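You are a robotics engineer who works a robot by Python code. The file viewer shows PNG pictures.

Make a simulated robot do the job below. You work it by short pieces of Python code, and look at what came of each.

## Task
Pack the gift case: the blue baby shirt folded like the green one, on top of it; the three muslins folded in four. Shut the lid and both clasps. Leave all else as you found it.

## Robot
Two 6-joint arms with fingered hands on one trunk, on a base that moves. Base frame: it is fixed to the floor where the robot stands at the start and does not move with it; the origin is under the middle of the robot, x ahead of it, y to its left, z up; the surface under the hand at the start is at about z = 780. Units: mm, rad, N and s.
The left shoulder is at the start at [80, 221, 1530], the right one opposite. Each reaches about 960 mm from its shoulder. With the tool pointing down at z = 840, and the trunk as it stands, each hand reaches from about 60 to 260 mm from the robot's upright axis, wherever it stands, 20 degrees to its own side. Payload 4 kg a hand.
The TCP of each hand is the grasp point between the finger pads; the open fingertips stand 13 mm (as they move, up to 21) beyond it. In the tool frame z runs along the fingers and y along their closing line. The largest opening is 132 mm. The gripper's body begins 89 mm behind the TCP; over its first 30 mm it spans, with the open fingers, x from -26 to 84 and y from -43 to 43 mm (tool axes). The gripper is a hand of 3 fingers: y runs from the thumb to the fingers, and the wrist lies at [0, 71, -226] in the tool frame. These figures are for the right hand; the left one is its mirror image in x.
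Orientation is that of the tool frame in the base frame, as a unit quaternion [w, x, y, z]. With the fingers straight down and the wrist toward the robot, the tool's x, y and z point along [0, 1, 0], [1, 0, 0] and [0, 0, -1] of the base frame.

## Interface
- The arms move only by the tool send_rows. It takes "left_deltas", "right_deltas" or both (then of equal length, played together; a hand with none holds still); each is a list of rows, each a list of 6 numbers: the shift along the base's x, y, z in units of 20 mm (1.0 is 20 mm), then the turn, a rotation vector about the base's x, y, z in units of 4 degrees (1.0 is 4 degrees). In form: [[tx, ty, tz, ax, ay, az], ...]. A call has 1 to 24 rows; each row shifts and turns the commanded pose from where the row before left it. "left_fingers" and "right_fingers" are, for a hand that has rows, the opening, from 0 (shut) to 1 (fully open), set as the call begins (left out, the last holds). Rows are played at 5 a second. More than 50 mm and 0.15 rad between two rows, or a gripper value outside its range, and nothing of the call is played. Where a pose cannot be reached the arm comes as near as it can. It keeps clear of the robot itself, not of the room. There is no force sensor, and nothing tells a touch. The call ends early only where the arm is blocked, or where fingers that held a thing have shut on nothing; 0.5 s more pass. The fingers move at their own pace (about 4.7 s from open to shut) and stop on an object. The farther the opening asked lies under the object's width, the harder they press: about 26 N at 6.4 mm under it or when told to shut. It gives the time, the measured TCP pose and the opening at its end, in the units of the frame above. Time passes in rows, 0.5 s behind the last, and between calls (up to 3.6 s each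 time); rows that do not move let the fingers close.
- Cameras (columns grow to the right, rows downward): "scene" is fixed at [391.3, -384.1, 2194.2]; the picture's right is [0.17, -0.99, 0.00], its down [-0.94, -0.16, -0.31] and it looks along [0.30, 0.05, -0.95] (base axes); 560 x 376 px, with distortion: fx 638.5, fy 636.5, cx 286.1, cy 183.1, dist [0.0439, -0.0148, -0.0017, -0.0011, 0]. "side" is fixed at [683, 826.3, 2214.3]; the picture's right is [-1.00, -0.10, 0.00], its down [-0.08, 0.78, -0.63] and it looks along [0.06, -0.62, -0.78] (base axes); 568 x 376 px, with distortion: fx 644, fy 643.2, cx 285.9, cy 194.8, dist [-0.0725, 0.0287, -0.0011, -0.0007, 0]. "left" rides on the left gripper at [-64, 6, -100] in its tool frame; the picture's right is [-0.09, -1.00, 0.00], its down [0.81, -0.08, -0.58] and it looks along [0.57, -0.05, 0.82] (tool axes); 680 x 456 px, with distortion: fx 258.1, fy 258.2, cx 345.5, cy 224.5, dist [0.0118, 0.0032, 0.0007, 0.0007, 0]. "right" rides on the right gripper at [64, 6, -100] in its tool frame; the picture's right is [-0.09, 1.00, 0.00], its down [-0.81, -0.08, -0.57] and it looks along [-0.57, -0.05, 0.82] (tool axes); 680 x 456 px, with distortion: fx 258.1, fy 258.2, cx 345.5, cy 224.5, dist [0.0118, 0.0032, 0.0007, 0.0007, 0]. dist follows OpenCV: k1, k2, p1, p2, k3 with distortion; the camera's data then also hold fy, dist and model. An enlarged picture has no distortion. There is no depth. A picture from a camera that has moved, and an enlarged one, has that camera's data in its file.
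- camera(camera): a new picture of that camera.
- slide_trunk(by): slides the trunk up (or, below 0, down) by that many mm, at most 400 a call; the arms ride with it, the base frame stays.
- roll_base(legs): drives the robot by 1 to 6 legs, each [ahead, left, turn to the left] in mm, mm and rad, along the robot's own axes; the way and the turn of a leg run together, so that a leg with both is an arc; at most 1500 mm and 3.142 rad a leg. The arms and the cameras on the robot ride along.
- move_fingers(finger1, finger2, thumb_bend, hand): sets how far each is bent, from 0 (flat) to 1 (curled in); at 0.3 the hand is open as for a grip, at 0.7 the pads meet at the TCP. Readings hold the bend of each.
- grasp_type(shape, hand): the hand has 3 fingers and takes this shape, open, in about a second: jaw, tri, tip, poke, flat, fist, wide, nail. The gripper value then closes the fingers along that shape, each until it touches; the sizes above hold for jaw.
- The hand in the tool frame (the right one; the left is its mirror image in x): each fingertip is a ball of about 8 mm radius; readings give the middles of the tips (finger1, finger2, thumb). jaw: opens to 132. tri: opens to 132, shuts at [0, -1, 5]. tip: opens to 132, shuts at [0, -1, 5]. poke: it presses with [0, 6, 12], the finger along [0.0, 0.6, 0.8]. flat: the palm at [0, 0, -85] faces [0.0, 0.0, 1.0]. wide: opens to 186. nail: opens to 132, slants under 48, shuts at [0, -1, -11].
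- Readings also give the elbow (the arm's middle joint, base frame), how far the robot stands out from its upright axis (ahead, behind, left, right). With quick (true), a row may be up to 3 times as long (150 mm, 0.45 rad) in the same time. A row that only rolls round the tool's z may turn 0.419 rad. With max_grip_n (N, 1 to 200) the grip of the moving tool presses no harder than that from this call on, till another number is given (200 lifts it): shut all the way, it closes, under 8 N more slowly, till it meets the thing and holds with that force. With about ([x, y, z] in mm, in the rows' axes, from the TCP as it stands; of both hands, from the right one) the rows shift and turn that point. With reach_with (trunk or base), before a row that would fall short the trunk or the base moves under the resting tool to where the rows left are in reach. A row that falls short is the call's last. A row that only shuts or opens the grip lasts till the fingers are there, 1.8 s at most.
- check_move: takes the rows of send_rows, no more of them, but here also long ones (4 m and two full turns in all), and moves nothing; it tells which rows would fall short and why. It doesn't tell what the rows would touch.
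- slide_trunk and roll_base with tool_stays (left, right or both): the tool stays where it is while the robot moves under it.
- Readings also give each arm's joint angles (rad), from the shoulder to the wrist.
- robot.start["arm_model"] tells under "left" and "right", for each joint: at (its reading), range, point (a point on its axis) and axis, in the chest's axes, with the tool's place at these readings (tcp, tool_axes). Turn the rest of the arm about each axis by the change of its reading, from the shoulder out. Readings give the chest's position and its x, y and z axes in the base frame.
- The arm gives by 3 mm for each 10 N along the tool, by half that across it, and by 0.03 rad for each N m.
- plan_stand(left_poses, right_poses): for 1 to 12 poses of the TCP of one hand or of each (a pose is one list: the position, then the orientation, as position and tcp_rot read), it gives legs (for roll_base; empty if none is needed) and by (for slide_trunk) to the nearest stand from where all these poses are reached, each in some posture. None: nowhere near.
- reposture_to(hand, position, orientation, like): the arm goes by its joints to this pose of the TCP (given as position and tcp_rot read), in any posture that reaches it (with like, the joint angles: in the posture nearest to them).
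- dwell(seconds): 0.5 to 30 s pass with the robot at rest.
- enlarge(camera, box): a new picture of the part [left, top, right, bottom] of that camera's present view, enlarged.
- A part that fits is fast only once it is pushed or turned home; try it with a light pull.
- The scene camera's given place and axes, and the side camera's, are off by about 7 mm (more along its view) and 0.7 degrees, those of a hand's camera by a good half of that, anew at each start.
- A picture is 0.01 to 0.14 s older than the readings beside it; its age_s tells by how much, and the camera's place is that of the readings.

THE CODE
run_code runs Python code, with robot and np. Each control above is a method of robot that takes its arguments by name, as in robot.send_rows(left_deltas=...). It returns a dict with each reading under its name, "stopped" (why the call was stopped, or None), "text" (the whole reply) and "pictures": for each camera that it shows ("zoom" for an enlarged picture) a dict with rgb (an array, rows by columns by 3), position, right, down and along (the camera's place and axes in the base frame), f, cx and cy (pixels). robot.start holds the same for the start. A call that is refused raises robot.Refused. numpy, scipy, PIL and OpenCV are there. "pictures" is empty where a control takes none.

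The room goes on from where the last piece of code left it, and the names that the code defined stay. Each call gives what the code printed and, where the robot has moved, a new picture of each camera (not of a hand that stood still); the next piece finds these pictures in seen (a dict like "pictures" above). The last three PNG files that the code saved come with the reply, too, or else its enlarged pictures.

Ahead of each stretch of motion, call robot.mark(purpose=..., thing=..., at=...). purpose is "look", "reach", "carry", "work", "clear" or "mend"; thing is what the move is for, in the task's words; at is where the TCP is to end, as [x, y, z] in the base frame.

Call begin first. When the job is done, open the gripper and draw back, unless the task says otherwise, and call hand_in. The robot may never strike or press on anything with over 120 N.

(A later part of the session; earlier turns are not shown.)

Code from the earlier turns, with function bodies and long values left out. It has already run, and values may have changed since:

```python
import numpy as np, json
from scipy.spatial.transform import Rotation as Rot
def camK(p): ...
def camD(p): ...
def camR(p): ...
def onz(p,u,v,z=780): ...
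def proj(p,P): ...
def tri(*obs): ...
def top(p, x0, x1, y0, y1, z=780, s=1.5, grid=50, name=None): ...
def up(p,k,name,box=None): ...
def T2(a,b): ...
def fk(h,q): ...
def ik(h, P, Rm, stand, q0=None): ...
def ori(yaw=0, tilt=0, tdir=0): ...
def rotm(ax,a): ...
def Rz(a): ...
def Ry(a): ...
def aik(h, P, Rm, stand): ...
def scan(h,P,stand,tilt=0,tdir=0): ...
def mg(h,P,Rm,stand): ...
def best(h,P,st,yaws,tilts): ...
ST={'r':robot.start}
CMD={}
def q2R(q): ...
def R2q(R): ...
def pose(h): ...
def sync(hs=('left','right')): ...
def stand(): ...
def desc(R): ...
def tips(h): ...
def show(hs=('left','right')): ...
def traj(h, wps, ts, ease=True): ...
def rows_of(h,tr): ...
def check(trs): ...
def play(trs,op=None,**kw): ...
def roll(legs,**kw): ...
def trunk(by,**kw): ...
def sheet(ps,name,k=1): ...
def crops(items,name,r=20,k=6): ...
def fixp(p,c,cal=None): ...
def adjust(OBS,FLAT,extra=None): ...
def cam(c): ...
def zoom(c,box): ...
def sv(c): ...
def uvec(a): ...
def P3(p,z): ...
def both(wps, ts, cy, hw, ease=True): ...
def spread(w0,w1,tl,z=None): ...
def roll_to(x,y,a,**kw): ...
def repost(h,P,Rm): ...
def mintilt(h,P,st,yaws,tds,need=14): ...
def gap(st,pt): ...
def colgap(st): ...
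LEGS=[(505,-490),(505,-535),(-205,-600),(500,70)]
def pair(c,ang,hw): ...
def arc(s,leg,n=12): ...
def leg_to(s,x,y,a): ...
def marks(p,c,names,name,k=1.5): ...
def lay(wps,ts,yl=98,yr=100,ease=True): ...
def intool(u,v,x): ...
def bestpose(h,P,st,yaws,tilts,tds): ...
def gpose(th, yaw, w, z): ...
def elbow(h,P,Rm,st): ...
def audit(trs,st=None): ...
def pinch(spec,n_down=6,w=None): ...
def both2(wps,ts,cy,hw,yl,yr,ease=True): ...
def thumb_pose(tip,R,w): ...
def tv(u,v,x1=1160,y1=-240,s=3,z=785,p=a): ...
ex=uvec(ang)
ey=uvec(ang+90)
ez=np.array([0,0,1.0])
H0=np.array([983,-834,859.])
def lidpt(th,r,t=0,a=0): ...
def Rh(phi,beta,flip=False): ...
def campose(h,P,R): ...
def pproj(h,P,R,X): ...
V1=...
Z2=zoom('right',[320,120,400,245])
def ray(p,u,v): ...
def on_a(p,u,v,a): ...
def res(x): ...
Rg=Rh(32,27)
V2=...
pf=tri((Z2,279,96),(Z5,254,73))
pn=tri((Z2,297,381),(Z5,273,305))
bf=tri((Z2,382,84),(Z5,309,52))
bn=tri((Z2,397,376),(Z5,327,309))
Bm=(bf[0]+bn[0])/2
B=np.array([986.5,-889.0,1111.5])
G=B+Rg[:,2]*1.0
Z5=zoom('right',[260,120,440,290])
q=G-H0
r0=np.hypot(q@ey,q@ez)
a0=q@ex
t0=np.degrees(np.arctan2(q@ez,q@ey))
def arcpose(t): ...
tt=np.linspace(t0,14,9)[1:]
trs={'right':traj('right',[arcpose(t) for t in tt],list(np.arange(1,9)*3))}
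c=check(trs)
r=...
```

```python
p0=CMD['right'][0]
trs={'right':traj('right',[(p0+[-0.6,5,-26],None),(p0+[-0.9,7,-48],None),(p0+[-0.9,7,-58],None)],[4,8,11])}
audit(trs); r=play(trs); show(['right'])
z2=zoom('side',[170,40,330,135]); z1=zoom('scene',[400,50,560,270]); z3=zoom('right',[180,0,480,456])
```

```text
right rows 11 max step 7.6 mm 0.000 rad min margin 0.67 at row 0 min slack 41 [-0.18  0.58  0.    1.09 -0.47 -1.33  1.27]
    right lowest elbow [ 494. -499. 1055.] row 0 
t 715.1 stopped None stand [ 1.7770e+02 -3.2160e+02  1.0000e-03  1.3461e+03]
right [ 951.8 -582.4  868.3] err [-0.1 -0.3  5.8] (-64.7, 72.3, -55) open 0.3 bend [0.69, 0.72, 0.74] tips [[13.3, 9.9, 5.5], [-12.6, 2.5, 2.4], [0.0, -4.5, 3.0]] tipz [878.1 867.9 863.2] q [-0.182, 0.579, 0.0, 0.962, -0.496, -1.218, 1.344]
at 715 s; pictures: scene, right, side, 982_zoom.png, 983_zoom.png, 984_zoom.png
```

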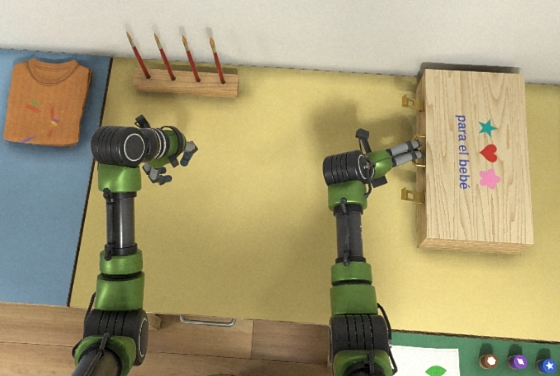

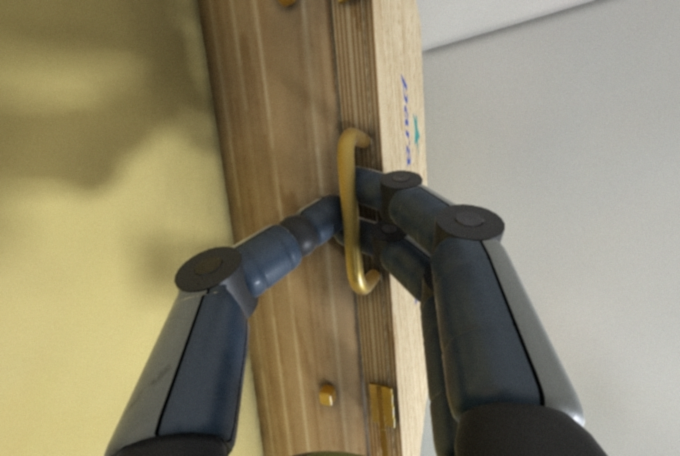

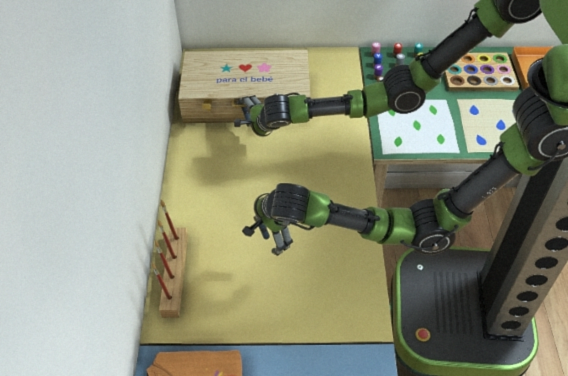

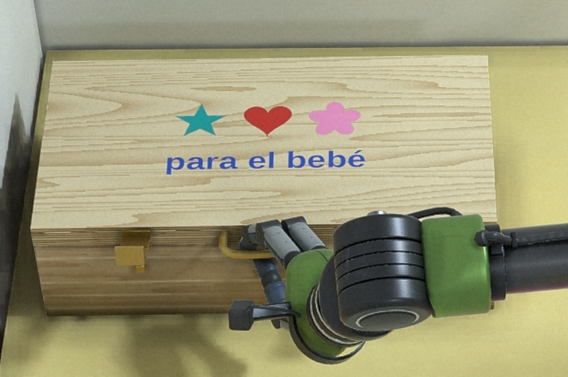

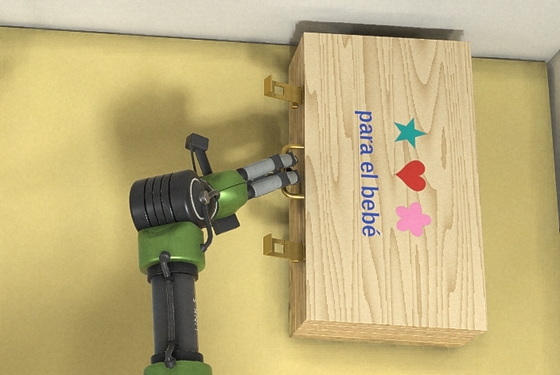

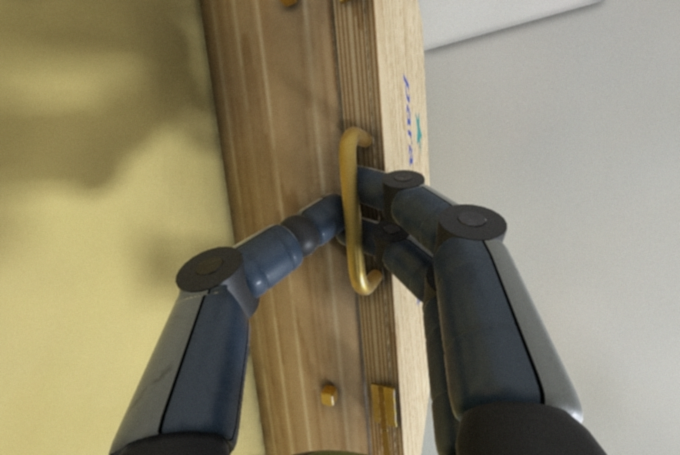

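```python
print(LEGS)
sA=zoom('side',[175,75,245,125]); cA=zoom('scene',[385,60,465,125]); cB=zoom('scene',[385,175,485,260])
```

```text
[(505, -490), (505, -535), (-205, -600), (500, 70)]
at 715 s; pictures: 986_zoom.png, 987_zoom.png, 988_zoom.png
```

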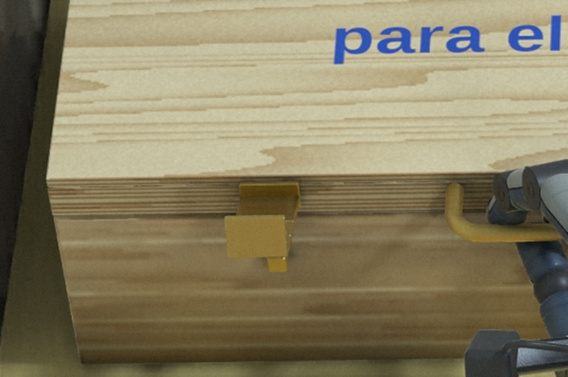

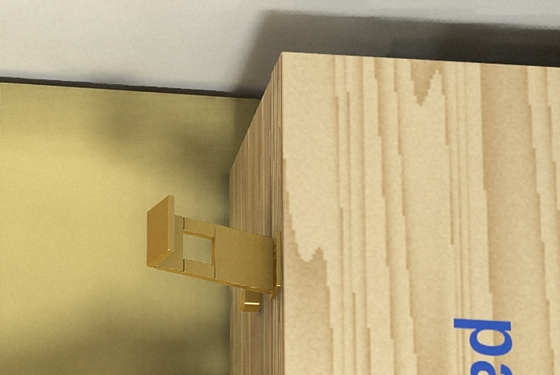

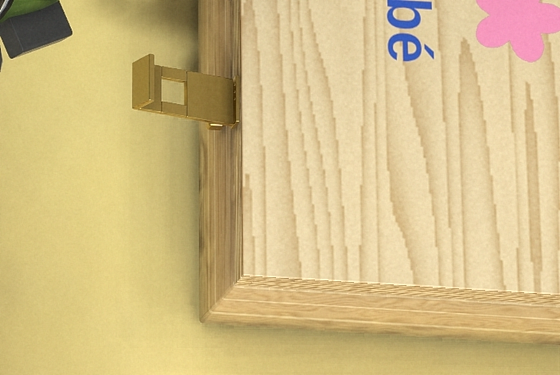

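```python
A1=tri((sA,47,180),(cA,282,53)); print('lid top far-front',A1)
print('lip top far',tri((sA,225,216),(cA,171,196)),'lip top near',tri((sA,284,215),(cA,171,257)))
print('lip bot far',tri((sA,228,257),(cA,147,211)),'lip bot near',tri((sA,287,257),(cA,147,266)))
print('plate top far',tri((sA,240,184),(cA,279,232)),'near',tri((sA,299,183),(cA,280,288)))
print('stud',tri((sA,277,265),(cA,250,306)))
A2=onz(cB,243,276,A1[0][2]); print('lid top near-front',A2.round(1))
d=A1[0]-A2; print(np.degrees(np.arctan2(d[1],d[0])),np.linalg.norm(d))
print('near lip top',onz(cB,153,53,903).round(1),onz(cB,153,104,903).round(1))
zz=zoom('right',[300,350,430,456]); zy=zoom('right',[260,0,400,90])
```

```text
lid top far-front (array([1151.9, -582.2,  877.1]), [0.0, 0.0])
lip top far (array([1068.9, -542.4,  901.3]), [0.3, 0.3]) lip top near (array([1045.1, -545.8,  899.9]), [1.4, 1.4])
lip bot far (array([1068.5, -535.6,  885.9]), [0.1, 0.1]) lip bot near (array([1045.4, -538.4,  885.3]), [0.1, 0.1])
plate top far (array([1074.2, -589.3,  874.8]), [0.1, 0.1]) near (array([1050.4, -592.2,  874.6]), [0.2, 0.2])
stud (array([1062.5, -588. ,  831.5]), [0.7, 0.7])
lid top near-front [ 754.6 -625.   877.1]
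6.142172633896265 399.59470799236004
near lip top [ 850.1 -566.4  903. ] [ 824.5 -569.2  903. ]
at 715 s; pictures: 989_zoom.png, 990_zoom.png
```

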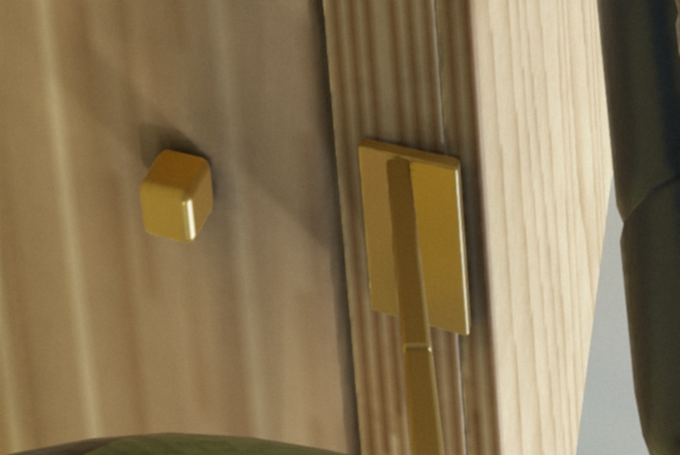

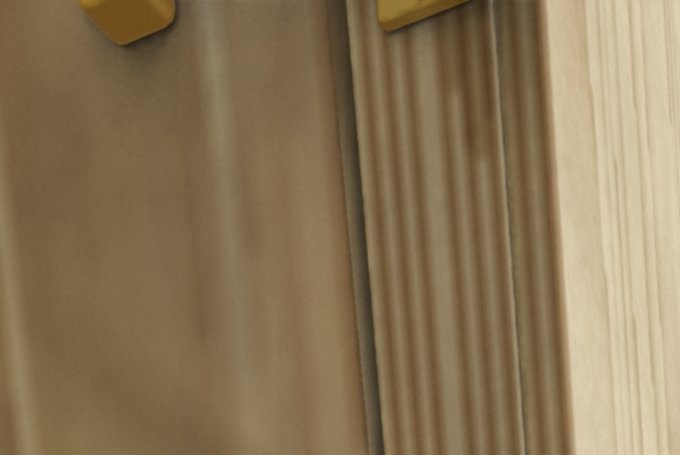

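```python
ang=6.15; ex=uvec(ang); ey=uvec(ang+90)
F0=np.array([953.25,-603.6,0]); PV={'far':F0+110*ex+3*ey+[0,0,867],'near':F0-110*ex+3*ey+[0,0,867]}
def hp(k,al,s=44,h=9.5,a=0):
    al=np.radians(al); return PV[k]+a*ex+s*(np.cos(al)*ey+np.sin(al)*ez)+h*(-np.sin(al)*ey+np.cos(al)*ez)
def Rdir(az,el,roll=0):
    # tool z toward azimuth az, el deg below level; tool y up at roll 0
    z=np.array([np.cos(np.radians(az))*np.cos(np.radians(el)),np.sin(np.radians(az))*np.cos(np.radians(el)),-np.sin(np.radians(el))])
    y=ez-z*z[2]; y/=np.linalg.norm(y); R=np.c_[np.cross(y,z),y,z]
    return R@Rot.from_euler('z',roll,degrees=True).as_matrix()
for st3 in [(178,-322,0),(178,-330,-0.25),(170,-360,-0.4),(160,-385,-0.5),(150,-400,-0.6)]:
    print(st3,'gap',[round(gap(st3,p)) for p in LEGS],'col',round(colgap(st3)))
    for ch in (1180,1260,1346):
        s=(*st3,ch)
        print('  ',ch,'L far',[mg('left',hp('far',-90),Rdir(az,el),s) for az,el in ((-45,30),(-60,30),(-35,25))],'near',mg('left',hp('near',20),Rdir(-55,35),s),
          'R',[mg('right',np.array([960,-735,885]),ori(yw,t,0),s) for yw,t in ((-90,25),(-90,40),(0,45))])
```

```text
(178, -322, 0) gap [39, 51, 131, 170] col 83
   1180 L far ['-1.00/ -80', '-1.00/ -98', '-1.00/ -65'] near  0.18/ 101 R [' 0.21/  54', ' 0.33/  94', ' 0.01/  93']
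   1260 L far ['-1.00/-102', '-1.00/-120', '-1.00/ -88'] near  0.36/  83 R [' 0.34/  39', ' 0.44/  73', ' 0.18/  77']
   1346 L far ['-1.00/-134', '-1.00/-150', '-1.00/-122'] near  0.58/  53 R [' 0.52/  12', ' 0.59/  41', ' 0.40/  50']
(178, -330, -0.25) gap [66, 78, 130, 205] col 97
   1180 L far ['-1.00/ -20', '-1.00/ -38', '-1.00/  -4'] near  0.04/ 163 R [' 0.41/  10', ' 0.46/  51', ' 0.17/  45']
   1260 L far ['-1.00/ -43', '-1.00/ -61', '-1.00/ -30'] near  0.22/ 143 R ['-1.00/  -5', ' 0.59/  31', ' 0.35/  30']
   1346 L far ['-1.00/ -77', '-1.00/ -94', '-1.00/ -66'] near  0.44/ 110 R ['-1.00/ -30', ' 0.30/   1', ' 0.40/   5']
(170, -360, -0.4) gap [69, 87, 117, 260] col 83
   1180 L far [' 0.64/  19', '-1.00/  -1', ' 0.72/  36'] near -0.05/ 207 R ['-1.00/ -21', ' 0.60/  21', ' 0.36/  10']
   1260 L far ['-1.00/  -6', '-1.00/ -25', ' 0.49/   9'] near  0.14/ 186 R ['-1.00/ -35', ' 0.34/   3', '-1.00/  -4']
   1346 L far ['-1.00/ -41', '-1.00/ -59', '-1.00/ -29'] near  0.36/ 151 R ['-1.00/ -59', '-1.00/ -26', '-1.00/ -28']
(160, -385, -0.5) gap [63, 85, 104, 297] col 71
   1180 L far [' 0.57/  41', ' 0.61/  19', ' 0.63/  58'] near -0.10/ 233 R ['-1.00/ -47', '-1.00/  -4', '-1.00/ -18']
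   1260 L far [' 0.59/  15', '-1.00/  -6', ' 0.76/  30'] near  0.10/ 211 R ['-1.00/ -61', '-1.00/ -22', '-1.00/ -32']
   1346 L far ['-1.00/ -21', '-1.00/ -41', '-1.00/  -9'] near  0.32/ 174 R ['-1.00/ -84', '-1.00/ -50', '-1.00/ -55']
(150, -400, -0.6) gap [54, 79, 101, 321] col 68
   1180 L far [' 0.50/  56', ' 0.53/  33', ' 0.58/  74'] near -0.14/ 252 R ['-1.00/ -77', '-1.00/ -33', '-1.00/ -49']
   1260 L far [' 0.73/  30', ' 0.46/   7', ' 0.80/  46'] near  0.07/ 228 R ['-1.00/ -90', '-1.00/ -50', '-1.00/ -62']
   1346 L far ['-1.00/  -8', '-1.00/ -29', ' 0.43/   6'] near  0.30/ 191 R ['-1.00/-112', '-1.00/ -77', '-1.00/ -85']
at 715 s; pictures: none, as the robot has not moved
```

```python
def Rh(phi,beta,flip=False):
    R=ori(ang-90 if not flip else ang+90,beta,ang)
    return Rot.from_rotvec(-ex*np.radians(phi)).as_matrix()@R
tipL=np.array([12,13,5.])
def Lp(k,al,R,**kw): return hp(k,al,**kw)-R@tipL
for st3 in [(200,-345,-0.3),(200,-352,-0.38),(210,-350,-0.36),(195,-365,-0.45)]:
    print(st3,'gap',[round(gap(st3,p)) for p in LEGS],'col',round(colgap(st3)))
    for ch in (1170,1220):
        s=(*st3,ch)
        for phi,beta in ((38,35),(45,42),(50,50)):
            R=Rh(phi,beta,True)
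            print('  ',ch,phi,beta,'far',[mg('left',Lp('far',al,R),R,s) for al in (25,-95)],'near',[mg('left',Lp('near',al,R),R,s) for al in (25,-95)],elbow('left',Lp('near',-95,R),R,s).round(0))
        print('   R',[mg('right',np.array([950,-735,885]),ori(-84,t,6),s) for t in (25,35,45)],elbow('right',np.array([950,-735,885]),ori(-84,35,6),s).round(0))
```

```text
(200, -345, -0.3) gap [44, 58, 140, 220] col 84
   1170 38 35 far [' 1.10/  76', ' 0.85/  40'] near [' 0.64/ 248', ' 0.82/ 200'] [ 454. -249.  822.]
   1170 45 42 far [' 1.17/  87', ' 0.91/  48'] near [' 0.63/ 252', ' 0.83/ 200'] [ 433. -237.  813.]
   1170 50 50 far [' 1.20/  92', ' 0.89/  48'] near [' 0.61/ 248', ' 0.72/ 191'] [ 418. -232.  809.]
   R [' 0.26/  25', ' 0.31/  52', ' 0.39/  74'] [ 518. -698.  985.]
   1220 38 35 far [' 1.01/  62', ' 0.67/  22'] near [' 0.71/ 229', ' 0.92/ 176'] [ 444. -241.  867.]
   1220 45 42 far [' 1.07/  70', ' 0.72/  27'] near [' 0.71/ 230', ' 0.94/ 173'] [ 425. -230.  860.]
   1220 50 50 far [' 1.08/  73', ' 0.55/  25'] near [' 0.74/ 222', ' 0.98/ 162'] [ 413. -227.  857.]
   R [' 0.34/  17', ' 0.38/  43', ' 0.45/  62'] [ 511. -695. 1022.]
(200, -352, -0.38) gap [44, 61, 142, 238] col 86
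   1170 38 35 far [' 1.20/  96', ' 1.00/  60'] near [' 0.56/ 269', ' 0.74/ 221'] [ 454. -254.  814.]
   1170 45 42 far [' 1.25/ 107', ' 1.05/  67'] near [' 0.55/ 273', ' 0.75/ 220'] [ 432. -241.  806.]
   1170 50 50 far [' 1.22/ 112', ' 1.05/  68'] near [' 0.57/ 268', ' 0.72/ 211'] [ 417. -235.  803.]
   R [' 0.35/   9', ' 0.36/  37', ' 0.43/  60'] [ 511. -703. 1005.]
   1220 38 35 far [' 1.14/  82', ' 0.86/  41'] near [' 0.64/ 250', ' 0.84/ 196'] [ 443. -245.  860.]
   1220 45 42 far [' 1.19/  90', ' 0.89/  46'] near [' 0.63/ 250', ' 0.86/ 192'] [ 423. -234.  854.]
   1220 50 50 far [' 1.20/  92', ' 0.70/  44'] near [' 0.66/ 242', ' 0.90/ 181'] [ 412. -229.  851.]
   R [' 0.32/   2', ' 0.43/  28', ' 0.49/  48'] [ 506. -701. 1044.]
(210, -350, -0.36) gap [35, 51, 149, 230] col 84
   1170 38 35 far [' 1.18/ 100', ' 1.03/  64'] near [' 0.56/ 271', ' 0.74/ 223'] [ 458. -250.  814.]
   1170 45 42 far [' 1.23/ 111', ' 1.07/  70'] near [' 0.54/ 275', ' 0.74/ 221'] [ 436. -236.  806.]
   1170 50 50 far [' 1.21/ 115', ' 1.07/  71'] near [' 0.56/ 269', ' 0.61/ 212'] [ 422. -230.  803.]
   R [' 0.28/  23', ' 0.32/  50', ' 0.40/  72'] [ 516. -701.  987.]
   1220 38 35 far [' 1.16/  85', ' 0.89/  45'] near [' 0.63/ 252', ' 0.83/ 198'] [ 447. -241.  859.]
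   1220 45 42 far [' 1.21/  93', ' 0.92/  49'] near [' 0.63/ 251', ' 0.85/ 193'] [ 428. -229.  853.]
   1220 50 50 far [' 1.22/  95', ' 0.70/  47'] near [' 0.66/ 243', ' 0.90/ 182'] [ 417. -225.  851.]
   R [' 0.36/  15', ' 0.39/  41', ' 0.46/  61'] [ 510. -698. 1025.]
(195, -365, -0.45) gap [44, 63, 136, 259] col 81
   1170 38 35 far [' 1.17/ 111', ' 1.10/  75'] near [' 0.50/ 288', ' 0.67/ 239'] [ 449. -265.  809.]
   1170 45 42 far [' 1.17/ 122', ' 1.14/  82'] near [' 0.49/ 291', ' 0.68/ 238'] [ 426. -250.  802.]
   1170 50 50 far [' 1.15/ 127', ' 1.15/  83'] near [' 0.50/ 287', ' 0.71/ 229'] [ 411. -243.  799.]
   R ['-1.00/  -7', ' 0.43/  21', ' 0.48/  44'] [ 504. -710. 1032.]
   1220 38 35 far [' 1.22/  96', ' 0.97/  56'] near [' 0.57/ 267', ' 0.77/ 214'] [ 437. -255.  854.]
   1220 45 42 far [' 1.26/ 104', ' 1.00/  60'] near [' 0.57/ 267', ' 0.79/ 209'] [ 416. -243.  849.]
   1220 50 50 far [' 1.25/ 107', ' 0.83/  59'] near [' 0.60/ 259', ' 0.84/ 198'] [ 405. -238.  847.]
   R ['-1.00/ -14', ' 0.51/  12', ' 0.55/  33'] [ 503. -709. 1077.]
at 715 s; pictures: none, as the robot has not moved
```

```python
ST1=(205,-351,-0.37); s0=stand()
print([round(min(gap(np.array(s0[:3])*(1-f)+np.array(ST1)*f,p) for p in LEGS)) for f in np.linspace(0,1,6)])
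robot.mark(purpose='clear',thing='lid handle',at=[950,-450,985])
p0=CMD['right'][0]
trs={'right':traj('right',[(p0+[0,0,5],None),(p0+[0,0,6],None)],[2,7],ease=False)}
r=play(trs,op={'right':36},max_grip_n=200); show(['right'])
p0=CMD['right'][0]
trs={'right':traj('right',[(p0+ey*42+[0,0,6],None),((945,-490,925),ori(-66,55,-25)),((948,-452,985),ori(-63,35,27))],[4,9,16])}
audit(trs); c=check(trs)
if 'every row is in reach' in c['text'] and not r['stopped']:
    play(trs,op={'right':110}); show()
    z2=zoom('side',[170,40,330,135])
```

```text
[39, 43, 46, 46, 44, 40]
t 717.6 stopped None stand [ 1.7770e+02 -3.2160e+02  1.0000e-03  1.3461e+03]
right [ 951.4 -581.9  870.2] err [-0.5  0.2  1.7] (-64.4, 72.0, -55) open 35.8 bend [0.59, 0.59, 0.59] tips [[12.1, 25.8, 5.4], [-12.3, 26.3, 4.7], [0.3, -26.9, 3.9]] tipz [894.6 891.5 843.8] q [-0.182, 0.578, 0.0, 0.974, -0.49, -1.232, 1.333]
right rows 16 max step 17.2 mm 0.135 rad min margin 0.27 at row 15 min slack 43 [ 0.05  0.71  0.    1.22  0.91 -1.73  1.07]
    right lowest elbow [ 454. -515. 1025.] row 8 
every row is in reach
right fingertips at the last pose, as now bent (base frame): [[971.0, -470.0, 989.0], [954.0, -479.0, 975.0], [938.0, -428.0, 983.0]]
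t 721.3 stopped None stand [ 1.7770e+02 -3.2160e+02  1.0000e-03  1.3461e+03]
left [809.9 -70.3 905.6] err [0.  0.  0.7] (134.8, 0.5, -94) open 30.1 bend [0.61, 0.61, 0.6] tips [[-12.7, 22.9, 4.9], [12.2, 23.3, 5.3], [-0.4, -23.4, 4.5]] tipz [900.5 900.2 901.2] q [0.148, 0.4, 0.0, 1.63, 0.555, -1.569, 2.332]
right [ 947.8 -453.1  986.3] err [-0.2 -1.1  1.3] (-62.8, 35.0, 28) open 109.8 bend [0.37, 0.37, 0.37] tips [[11.4, 62.7, 4.5], [-12.9, 62.0, 6.8], [-0.1, -63.7, 3.6]] tipz [988.9 973.  983.6] q [0.07, 0.698, 0.0, 1.248, 0.918, -1.758, 1.075]
at 721 s; pictures: scene, right, side, 994_zoom.png
```

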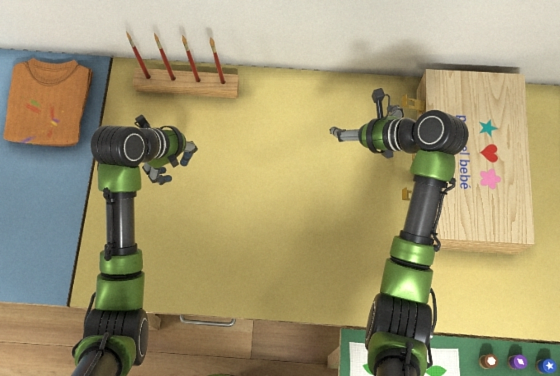

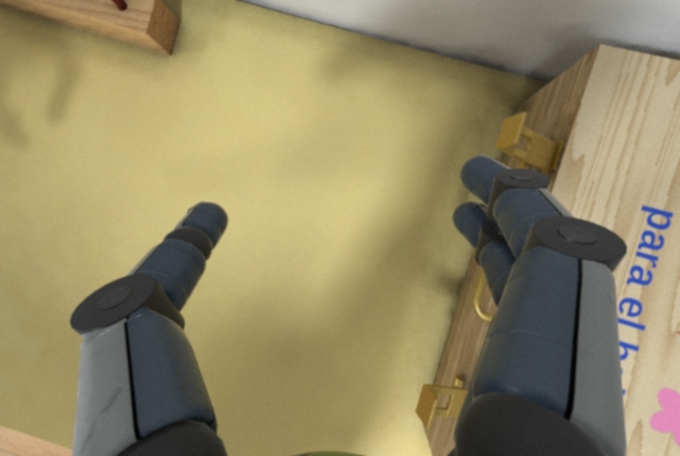

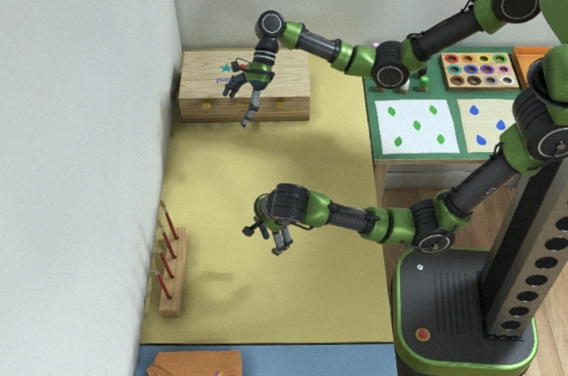

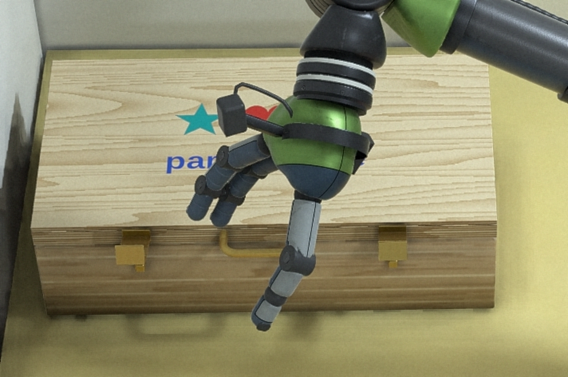

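```python
s0=stand()
for ch in (1235,1250,1270):
    s=(s0[0],s0[1],s0[2],ch); print(ch,mg('right',*pose('right'),s),mg('left',*pose('left'),s),elbow('left',*pose('left'),s).round(0))
    s=(*ST1,ch); R=Rh(38,35,True)
    print('   far',[mg('left',Lp('far',al,R),R,s) for al in (25,-95)],'R',mg('right',np.array([950,-735,885]),ori(-84,35,6),s))
```

```text
1235  0.13/ 110  0.22/ 202 [482. -64. 934.]
   far [' 1.12/  78', ' 0.82/  37'] R  0.43/  31
1250  0.14/ 108  0.25/ 199 [475. -65. 944.]
   far [' 1.09/  73', ' 0.76/  30'] R  0.46/  27
1270  0.17/ 105  0.29/ 194 [467. -66. 958.]
   far [' 1.04/  66', ' 0.66/  21'] R  0.50/  22
at 721 s; pictures: none, as the robot has not moved
```

```python
robot.mark(purpose='reach',thing='lid and clasps',at=[950,-735,885])
r=trunk(-108,tool_stays='both'); show()
if not r['stopped']:
    r=roll_to(*ST1); show()
    z2=zoom('side',[150,30,340,160])
```

```text
t 723.5 stopped None stand [ 1.7770e+02 -3.2160e+02  1.0000e-03  1.2407e+03]
left [810.  -70.3 906.3] err [0. 0. 0.] (134.8, 0.5, -94) open 30.1 bend [0.61, 0.61, 0.6] tips [[-12.7, 22.9, 4.9], [12.2, 23.3, 5.3], [-0.4, -23.4, 4.5]] tipz [901.2 900.9 901.9] q [0.148, 0.529, 0.0, 1.763, 0.571, -1.792, 2.471]
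right [ 947.9 -453.1  986.7] err [0. 0. 0.] (-62.7, 34.9, 28) open 109.8 bend [0.37, 0.37, 0.37] tips [[11.4, 62.7, 4.5], [-12.9, 62.0, 6.8], [-0.1, -63.7, 3.6]] tipz [989.4 973.6 983.9] q [0.07, 0.815, 0.0, 1.36, 0.963, -1.894, 1.265]
t 725.2 stopped None stand [ 2.0100e+02 -3.4520e+02 -3.6200e-01  1.2408e+03]
left [ 883.7 -343.   905.6] err [0. 0. 0.] (113.5, 0.5, -123) open 30.1 bend [0.61, 0.61, 0.6] tips [[-12.7, 22.9, 4.9], [12.2, 23.3, 5.3], [-0.4, -23.4, 4.5]] tipz [900.5 900.3 901.2] q [0.148, 0.529, 0.0, 1.763, 0.571, -1.791, 2.471]
right [ 873.6 -749.6  986.1] err [0. 0. 0.] (-84.0, 34.8, 6) open 109.8 bend [0.37, 0.37, 0.37] tips [[11.4, 62.7, 4.5], [-12.9, 62.0, 6.8], [-0.1, -63.7, 3.6]] tipz [988.8 973.  983.2] q [0.068, 0.813, 0.0, 1.36, 0.963, -1.892, 1.264]
at 725 s; pictures: scene, right, left, side, 998_zoom.png
```

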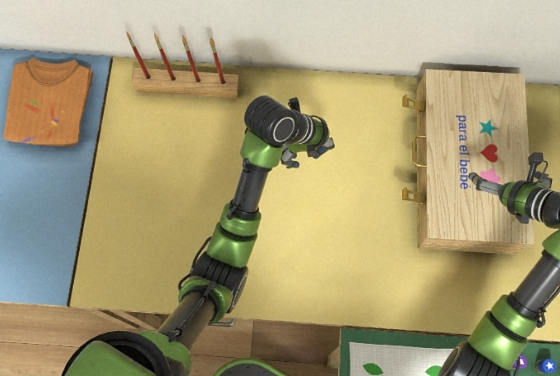

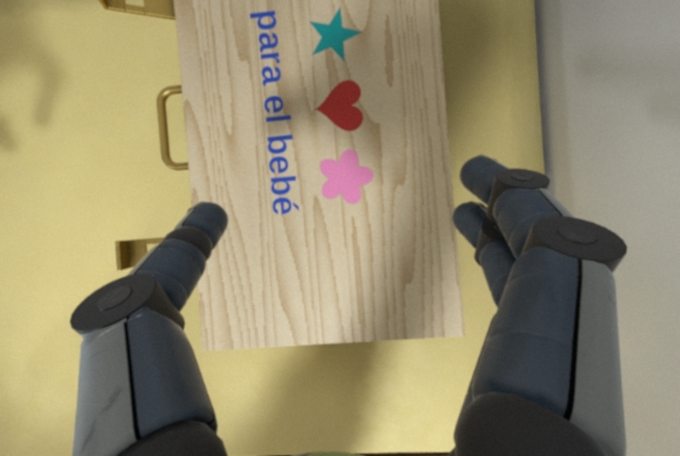

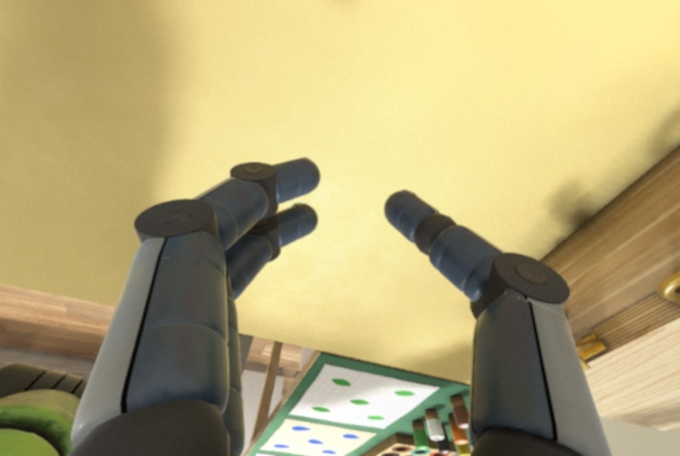

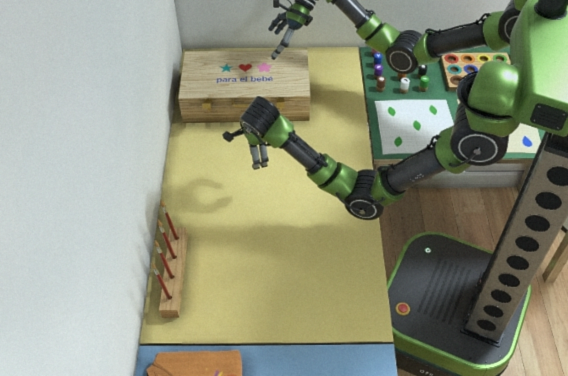

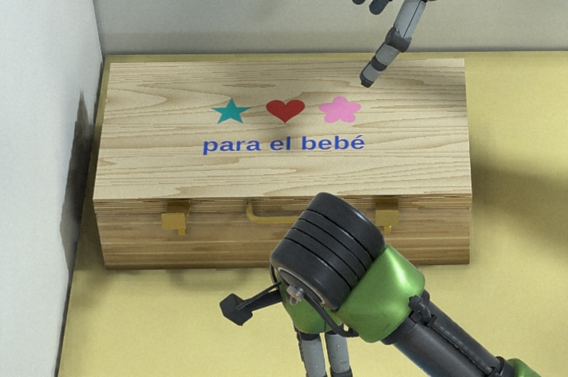

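```python
robot.mark(purpose='reach',thing='near clasp',at=[835,-580,925])
r=robot.move_fingers(finger1=0.6,finger2=0.6,thumb_bend=1.0,hand='left'); ST['r']=r; show(['left'])
tipL=np.array(r['left_fingertips'][1]); print(tipL)
RL=Rh(38,35,True); RR=Rh(4.6,35)
tR=np.array(ST['r']['right_fingertips']); print('right tips dz',(RR@tR.T)[2].round(1))
zc=885-(RR@tR.T)[2].min(); PRc=np.array([950,-738,zc]); print(PRc)
PLa=Lp('near',20,RL,s=42,h=45,a=4)
trs={'left':traj('left',[((850,-470,930),Rh(22,22,True)),(PLa,RL)],[8,15]),'right':traj('right',[(PRc+[-15,0,45],RR),(PRc+[0,0,6],RR)],[9,15])}
audit(trs); c=check(trs)
if 'every row is in reach' in c['text']:
    play(trs); show(); print(tips('left').round(1),tips('right').round(1))
    VL=cam('left'); z2=zoom('side',[235,50,335,150]); z1=zoom('scene',[370,160,470,240])
```

```text
t 726.3 stopped None stand [ 2.0110e+02 -3.4530e+02 -3.6200e-01  1.2407e+03]
left [ 883.9 -344.1  905.6] err [ 0.2 -1.1  0. ] (113.5, 0.5, -123) open 17.3 bend [0.6, 0.6, 0.99] tips [[-11.7, 24.0, 4.7], [11.7, 23.6, 6.0], [0.9, 25.8, -25.3]] tipz [900.7 899.6 930.8] q [0.148, 0.529, 0.0, 1.761, 0.571, -1.791, 2.471]
[11.7 23.6  6. ]
right tips dz [ 7.9 -8.  -8.1]
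[ 950.         -738.          893.10529281]
left rows 15 max step 20.8 mm 0.078 rad min margin 0.26 at row 0 min slack 205 [ 0.14  0.52  0.    1.76  0.58 -1.75  2.45]
right rows 15 max step 11.1 mm 0.010 rad min margin 0.14 at row 0 min slack 36 [ 0.06  0.83  0.    1.3   0.95 -1.87  1.23]
    left lowest elbow [ 469. -246.  890.] row 12 
    right lowest elbow [ 476. -705. 1018.] row 0 
every row is in reach
left fingertips at the last pose, as now bent (base frame): [[862.0, -578.0, 935.0], [844.0, -589.0, 923.0], [834.0, -568.0, 947.0]]
right fingertips at the last pose, as now bent (base frame): [[969.0, -799.0, 906.0], [951.0, -802.0, 892.0], [946.0, -675.0, 890.0]]
t 730.5 stopped None stand [ 2.0100e+02 -3.4530e+02 -3.6200e-01  1.2408e+03]
left [ 851.8 -600.   947.5] err [-0.5 -1.2  0.2] (108.5, 49.7, -35) open 17.9 bend [0.6, 0.6, 1.0] tips [[-11.7, 24.0, 4.7], [11.7, 23.6, 6.0], [0.9, 26.9, -25.4]] tipz [935.  923.8 947. ] q [-0.312, 0.269, 0.0, 1.902, 0.482, -0.766, 2.274]
right [ 949.6 -740.   902.8] err [-0.4 -2.   3.7] (-82.7, 35.6, 1) open 111.7 bend [0.37, 0.37, 0.36] tips [[11.4, 62.7, 4.5], [-12.9, 62.0, 6.8], [-0.1, -63.7, 3.6]] tipz [909.6 893.6 895.9] q [-0.009, 0.923, 0.0, 0.897, 0.831, -1.611, 0.984]
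[[ 861.8 -578.1  935. ]
 [ 844.4 -589.2  923.8]
 [ 833.  -568.1  947. ]] [[ 968.2 -800.7  909.6]
 [ 949.8 -803.   893.6]
 [ 944.7 -676.8  895.9]]
at 731 s; pictures: scene, right, left, side, 1004_zoom.png, 1005_zoom.png
```

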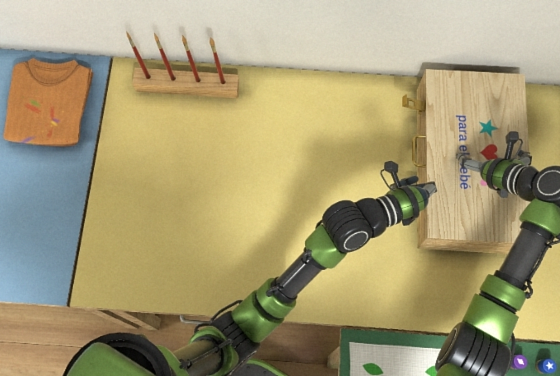

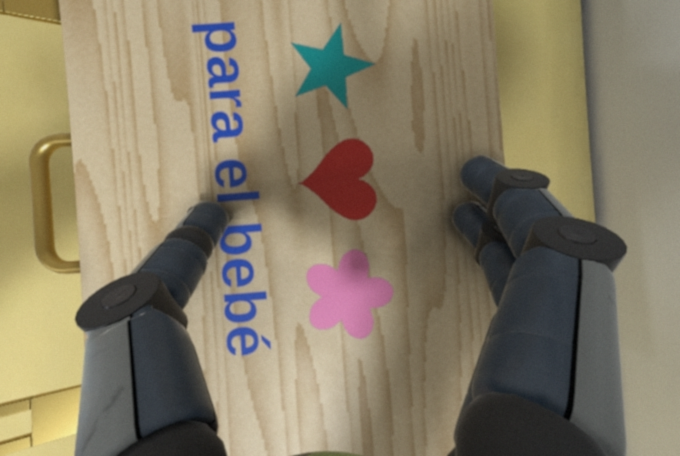

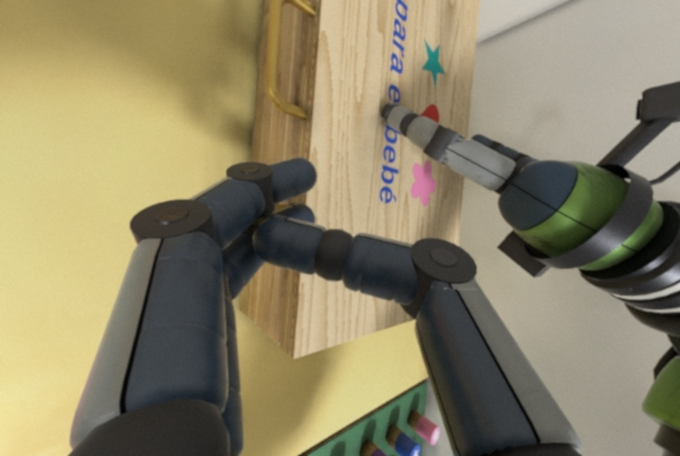

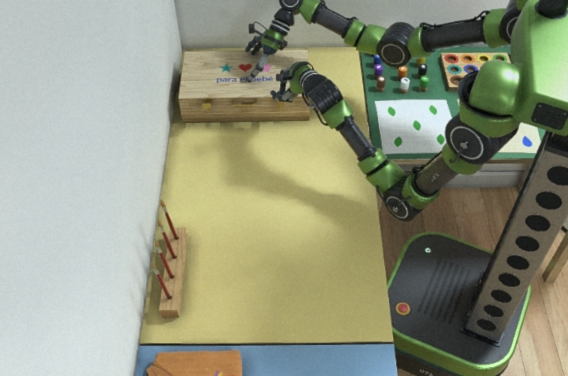

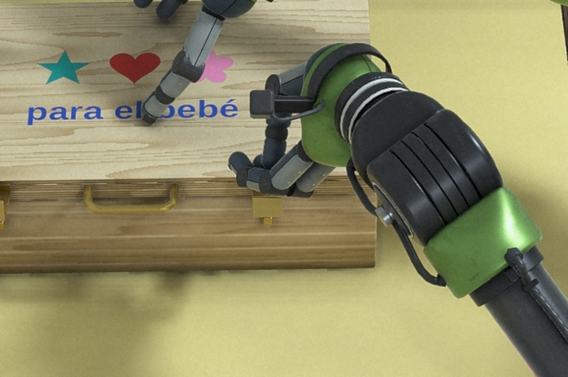

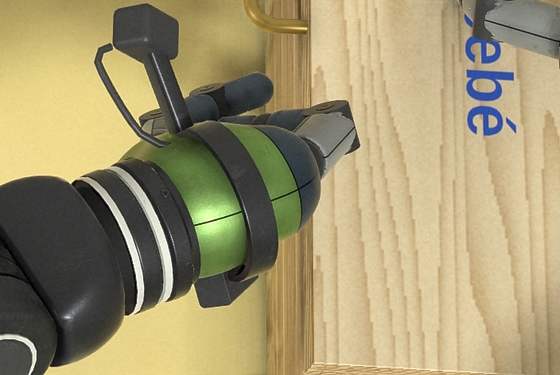

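```python
VR=cam('right')
print('star hands',tri((VR,333,66),(VL,433,62)),'flower',tri((VR,350,293),(VL,423,183)))
print('star side+right',tri((VR,333,66),(z2,64,68)),'side+left',tri((VL,433,62),(z2,64,68)))
a=cam('scene'); b=cam('side'); zs=zoom('scene',[470,105,510,150]); zb=zoom('side',[212,55,252,80])
print('corner near-front top: left',[onz(VL,294,358,z).round(1) for z in (877,887)],'scene',[onz(z1,307,362,z).round(1) for z in (877,887)],'side',[onz(z2,377,177,z).round(1) for z in (877,887)])
print(tri((VL,294,358),(z1,307,362),(z2,377,177)),tri((z1,307,362),(z2,377,177)))
print('thumb',tips('right')[2],tri((z2,150,117),(VL,388,112)))
```

```text
star hands (array([1030.2, -733.5,  884.9]), [0.7, 0.7]) flower (array([ 910.1, -746.9,  884.4]), [0.6, 0.6])
star side+right (array([1029.1, -733.1,  881.8]), [2.0, 2.0]) side+left (array([1025.6, -726.4,  888.1]), [1.6, 1.6])
corner near-front top: left [array([ 751.4, -632.2,  877. ]), array([ 756.9, -625.3,  887. ])] scene [array([ 755.1, -623.4,  877. ]), array([ 752.3, -621.5,  887. ])] side [array([ 755.3, -626.6,  877. ]), array([ 754.7, -615.8,  887. ])]
(array([ 754.7, -624.4,  881.7]), [3.7, 2.1, 2.0]) (array([ 754.7, -622.9,  880.2]), [0.5, 0.5])
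thumb [ 944.73077981 -676.76320397  895.86758894] (array([ 945.3, -667.7,  893.3]), [2.7, 2.7])
at 731 s; pictures: 1010_zoom.png, 1011_zoom.png
```

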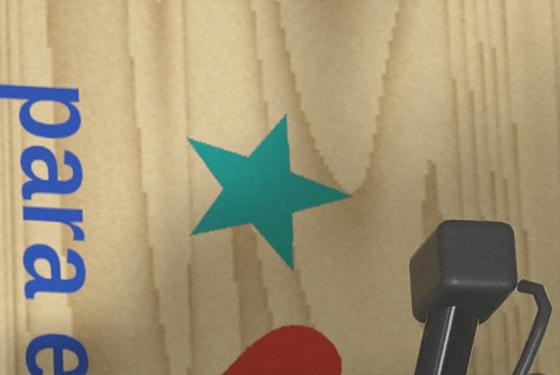

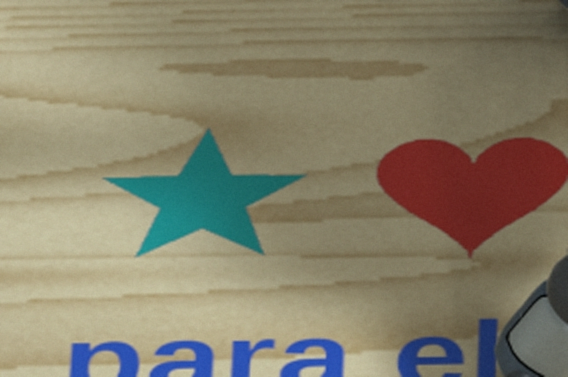

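```python
za=zoom('left',[230,0,400,130]); zb=zoom('right',[0,110,150,300]); zc=zoom('left',[230,280,340,370])
```

```text
at 731 s; pictures: 1012_zoom.png, 1013_zoom.png, 1014_zoom.png
```

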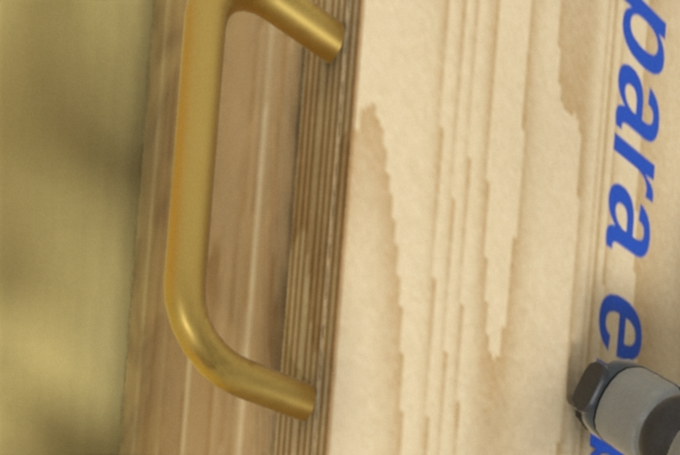

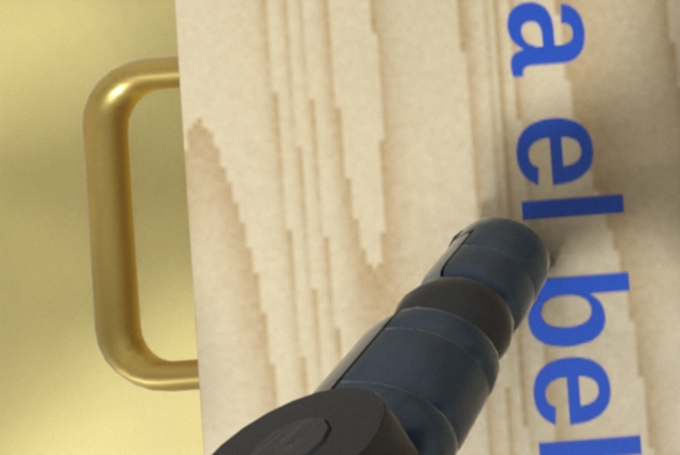

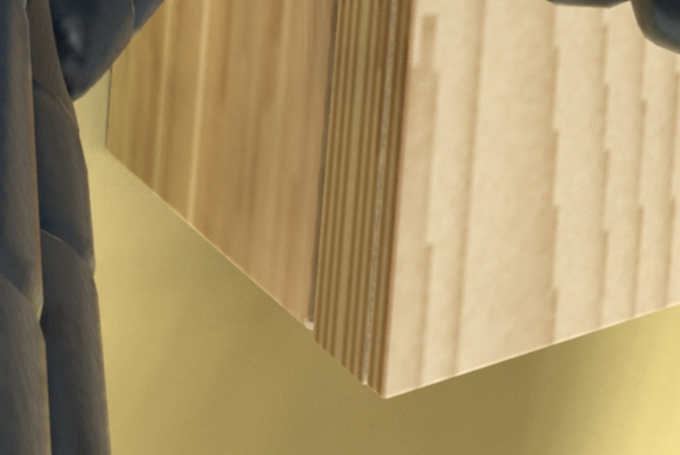

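```python
print('grain1',tri((za,372,103),(zb,198,119)),'grain2',tri((za,495,357),(zb,373,267)))
print('bar near corner',tri((za,200,350),(zb,123,366)))
zt=885.5
e1=onz(za,360,0,zt); e2=onz(za,326,455,zt); e3=onz(zc,385,398,zt); e4=onz(zb,176,0,zt); e5=onz(zb,202,425,zt)
print(e1.round(1),e2.round(1),e3.round(1),e4.round(1),e5.round(1))
print('bottom corner',onz(zc,107,147,780).round(1))
def on_face(p,u,v,P0,off=0):
    o,d=ray(p,u,v); t=((P0+off*ey-o)@ey)/(d@ey); return (o+t*d).round(1)
P0=e2
print('posts',on_face(za,336,45,P0),on_face(za,308,402,P0),'seam',on_face(zc,313,330,e3),on_face(za,284,330,P0),'bottom',on_face(zc,107,147,e3))
```

```text
grain1 (array([ 975.6, -606. ,  885.9]), [0.4, 0.4]) grain2 (array([ 944.8, -645.4,  886.5]), [0.1, 0.1])
bar near corner (array([ 919.8, -584.8,  878. ]), [1.0, 1.0])
[ 992.9 -600.   885.5] [ 907.8 -609.5  885.5] [ 755.7 -626.3  885.5] [1000.8 -600.3  885.5] [ 909.9 -609.6  885.5]
bottom corner [ 757.2 -625.4  780. ]
posts [ 989.2 -600.7  877.5] [ 919.9 -608.2  877.4] seam [ 756.3 -626.2  864.8] [ 937.7 -606.2  865.7] bottom [ 756.6 -626.2  778.1]
at 731 s; pictures: none, as the robot has not moved
```

```python
ang=6.3; ex=uvec(ang); ey=uvec(ang+90)
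F0=np.array([954.5,-604.5,0]); PV={'far':F0+110*ex+3*ey+[0,0,876],'near':F0-110*ex+3*ey+[0,0,876]}
offL=np.array([-0.5,-1.2,0.2]); tipL=np.array([11.7,23.6,6.0])
def LP(k,al,s=43,h=10,a=4): return hp(k,al,s=s,h=h,a=a)-RL@tipL-offL
robot.mark(purpose='work',thing='near clasp',at=LP('near',-90).round(0).tolist())
pr=CMD['right'][0]
als=[25,5,-20,-45,-68,-90]; ts=[4,6,9,12,15,19]
trs={'left':traj('left',[(LP('near',al,h=(16 if al==25 else 10)),RL) for al in als],ts),'right':traj('right',[(pr+[0,0,-5],None),(pr+[0,0,-5],None)],[4,19])}
audit(trs); c=check(trs)
if 'every row is in reach' in c['text']:
    r=play(trs); show(); print('ball',tips('left')[1].round(1),'wanted',hp('near',-90,s=43,h=10,a=4).round(1))
    z2=zoom('side',[240,70,320,130]); z1=zoom('scene',[385,170,455,225]); zl=zoom('left',[200,110,420,300])
```

```text
left rows 19 max step 12.4 mm 0.000 rad min margin 0.69 at row 0 min slack 183 [-0.31  0.28  0.    1.87  0.51 -0.75  2.25]
right rows 19 max step 1.8 mm 0.000 rad min margin 0.43 at row 0 min slack 34 [-0.02  0.94  0.    0.84  0.81 -1.58  0.96]
    left lowest elbow [ 442. -232.  880.] row 10 
    right lowest elbow [ 505. -691. 1052.] row 4 
every row is in reach
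left fingertips at the last pose, as now bent (base frame): [[866.0, -591.0, 844.0], [848.0, -602.0, 832.0], [837.0, -581.0, 856.0]]
right fingertips at the last pose, as now bent (base frame): [[969.0, -799.0, 901.0], [951.0, -802.0, 887.0], [946.0, -675.0, 885.0]]
t 734.9 stopped None stand [ 2.0110e+02 -3.4530e+02 -3.6200e-01  1.2409e+03]
left [ 855.  -611.8  858.7] err [-0.5  0.9  2.2] (108.4, 49.7, -35) open 17.9 bend [0.6, 0.6, 1.0] tips [[-11.7, 24.0, 4.7], [11.2, 24.8, 5.0], [0.9, 26.9, -25.4]] tipz [846.3 835.2 858.3] q [-0.328, 0.213, 0.0, 1.7, 0.635, -0.541, 2.072]
right [ 949.8 -739.6  902. ] err [-0.2 -1.6  7.9] (-82.8, 35.8, 2) open 109.4 bend [0.37, 0.37, 0.37] tips [[11.4, 62.7, 4.5], [-11.5, 63.1, 5.3], [-0.1, -63.7, 3.6]] tipz [908.5 894.5 895.5] q [-0.009, 0.927, 0.0, 0.881, 0.838, -1.602, 0.977]
ball [ 847.4 -599.4  835.2] wanted [ 847.7 -603.2  833. ]
at 735 s; pictures: scene, left, side, 1017_zoom.png, 1018_zoom.png, 1019_zoom.png
```

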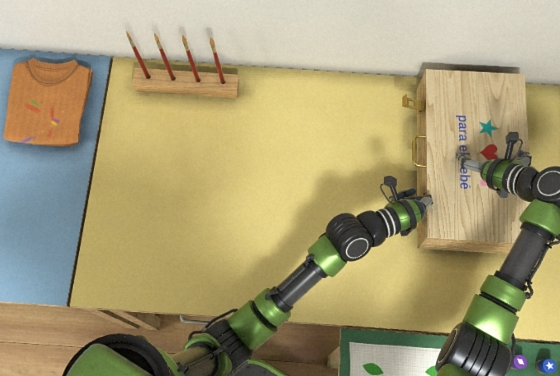

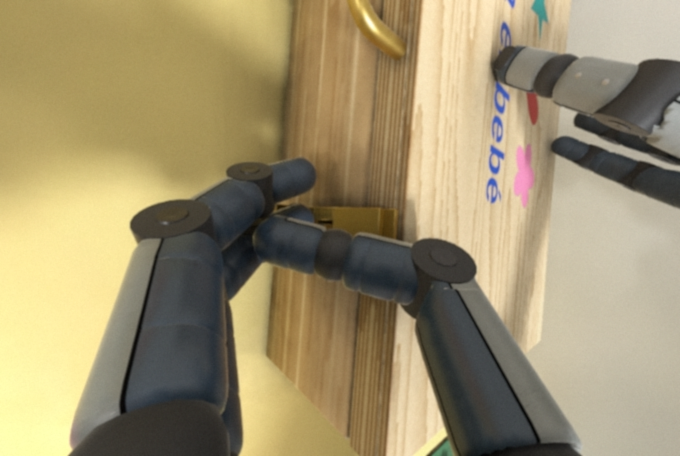

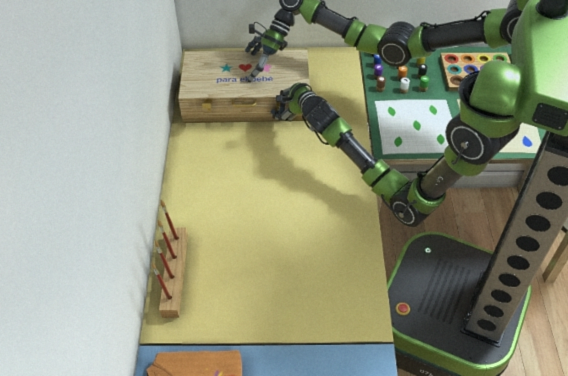

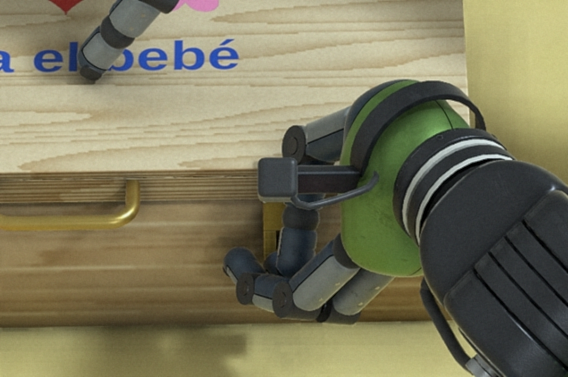

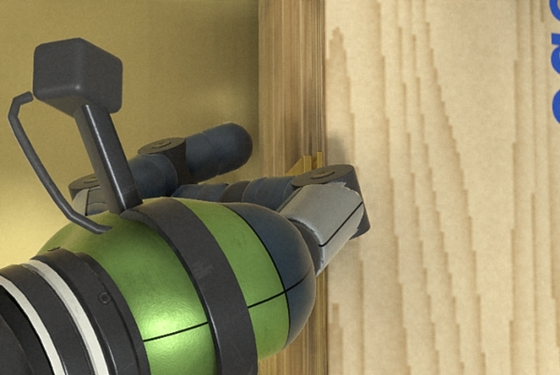

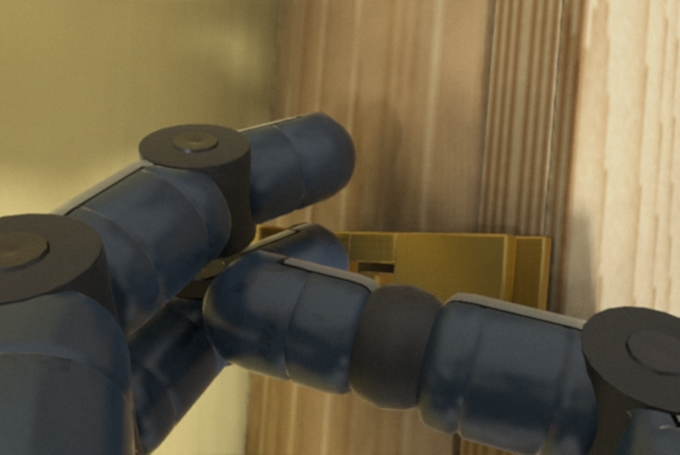

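```python
RL=Rh(44,35,True)
trs={'left':traj('left',[(LP('near',-90,s=44,h=7),RL),(LP('near',-90,s=45,h=4),RL)],[3,6],ease=False)}
audit(trs); r=play(trs); show(); print('ball',tips('left')[1].round(1),'face dist',((tips('left')[1]-F0)@ey).round(1))
z2=zoom('side',[240,70,320,130]); zl=zoom('left',[240,150,420,280])
```

```text
left rows 6 max step 1.4 mm 0.035 rad min margin 0.90 at row 0 min slack 176 [-0.32  0.22  0.    1.66  0.74 -0.49  1.99]
    left lowest elbow [ 443. -237.  881.] row 2 
t 736.8 stopped None stand [ 2.0110e+02 -3.4540e+02 -3.6200e-01  1.2408e+03]
left [ 856.4 -615.6  856.8] err [0.4 0.5 1.2] (110.5, 53.6, -38) open 17.9 bend [0.6, 0.62, 1.0] tips [[-11.7, 24.0, 4.7], [12.7, 22.7, 5.0], [0.9, 26.9, -25.4]] tipz [842.3 832.9 853. ] q [-0.319, 0.192, 0.0, 1.672, 0.841, -0.44, 1.916]
right [ 950.8 -741.4  902.3] err [ 0.8 -3.4  8.2] (-83.0, 35.9, 2) open 109.1 bend [0.37, 0.36, 0.38] tips [[11.4, 62.7, 4.5], [-12.8, 63.6, 5.4], [-0.6, -61.5, 4.7]] tipz [908.6 893.8 894.9] q [-0.005, 0.929, 0.0, 0.88, 0.841, -1.599, 0.976]
ball [ 848.  -607.8  832.9] face dist 8.4
at 737 s; pictures: scene, left, side, 1022_zoom.png, 1023_zoom.png
```

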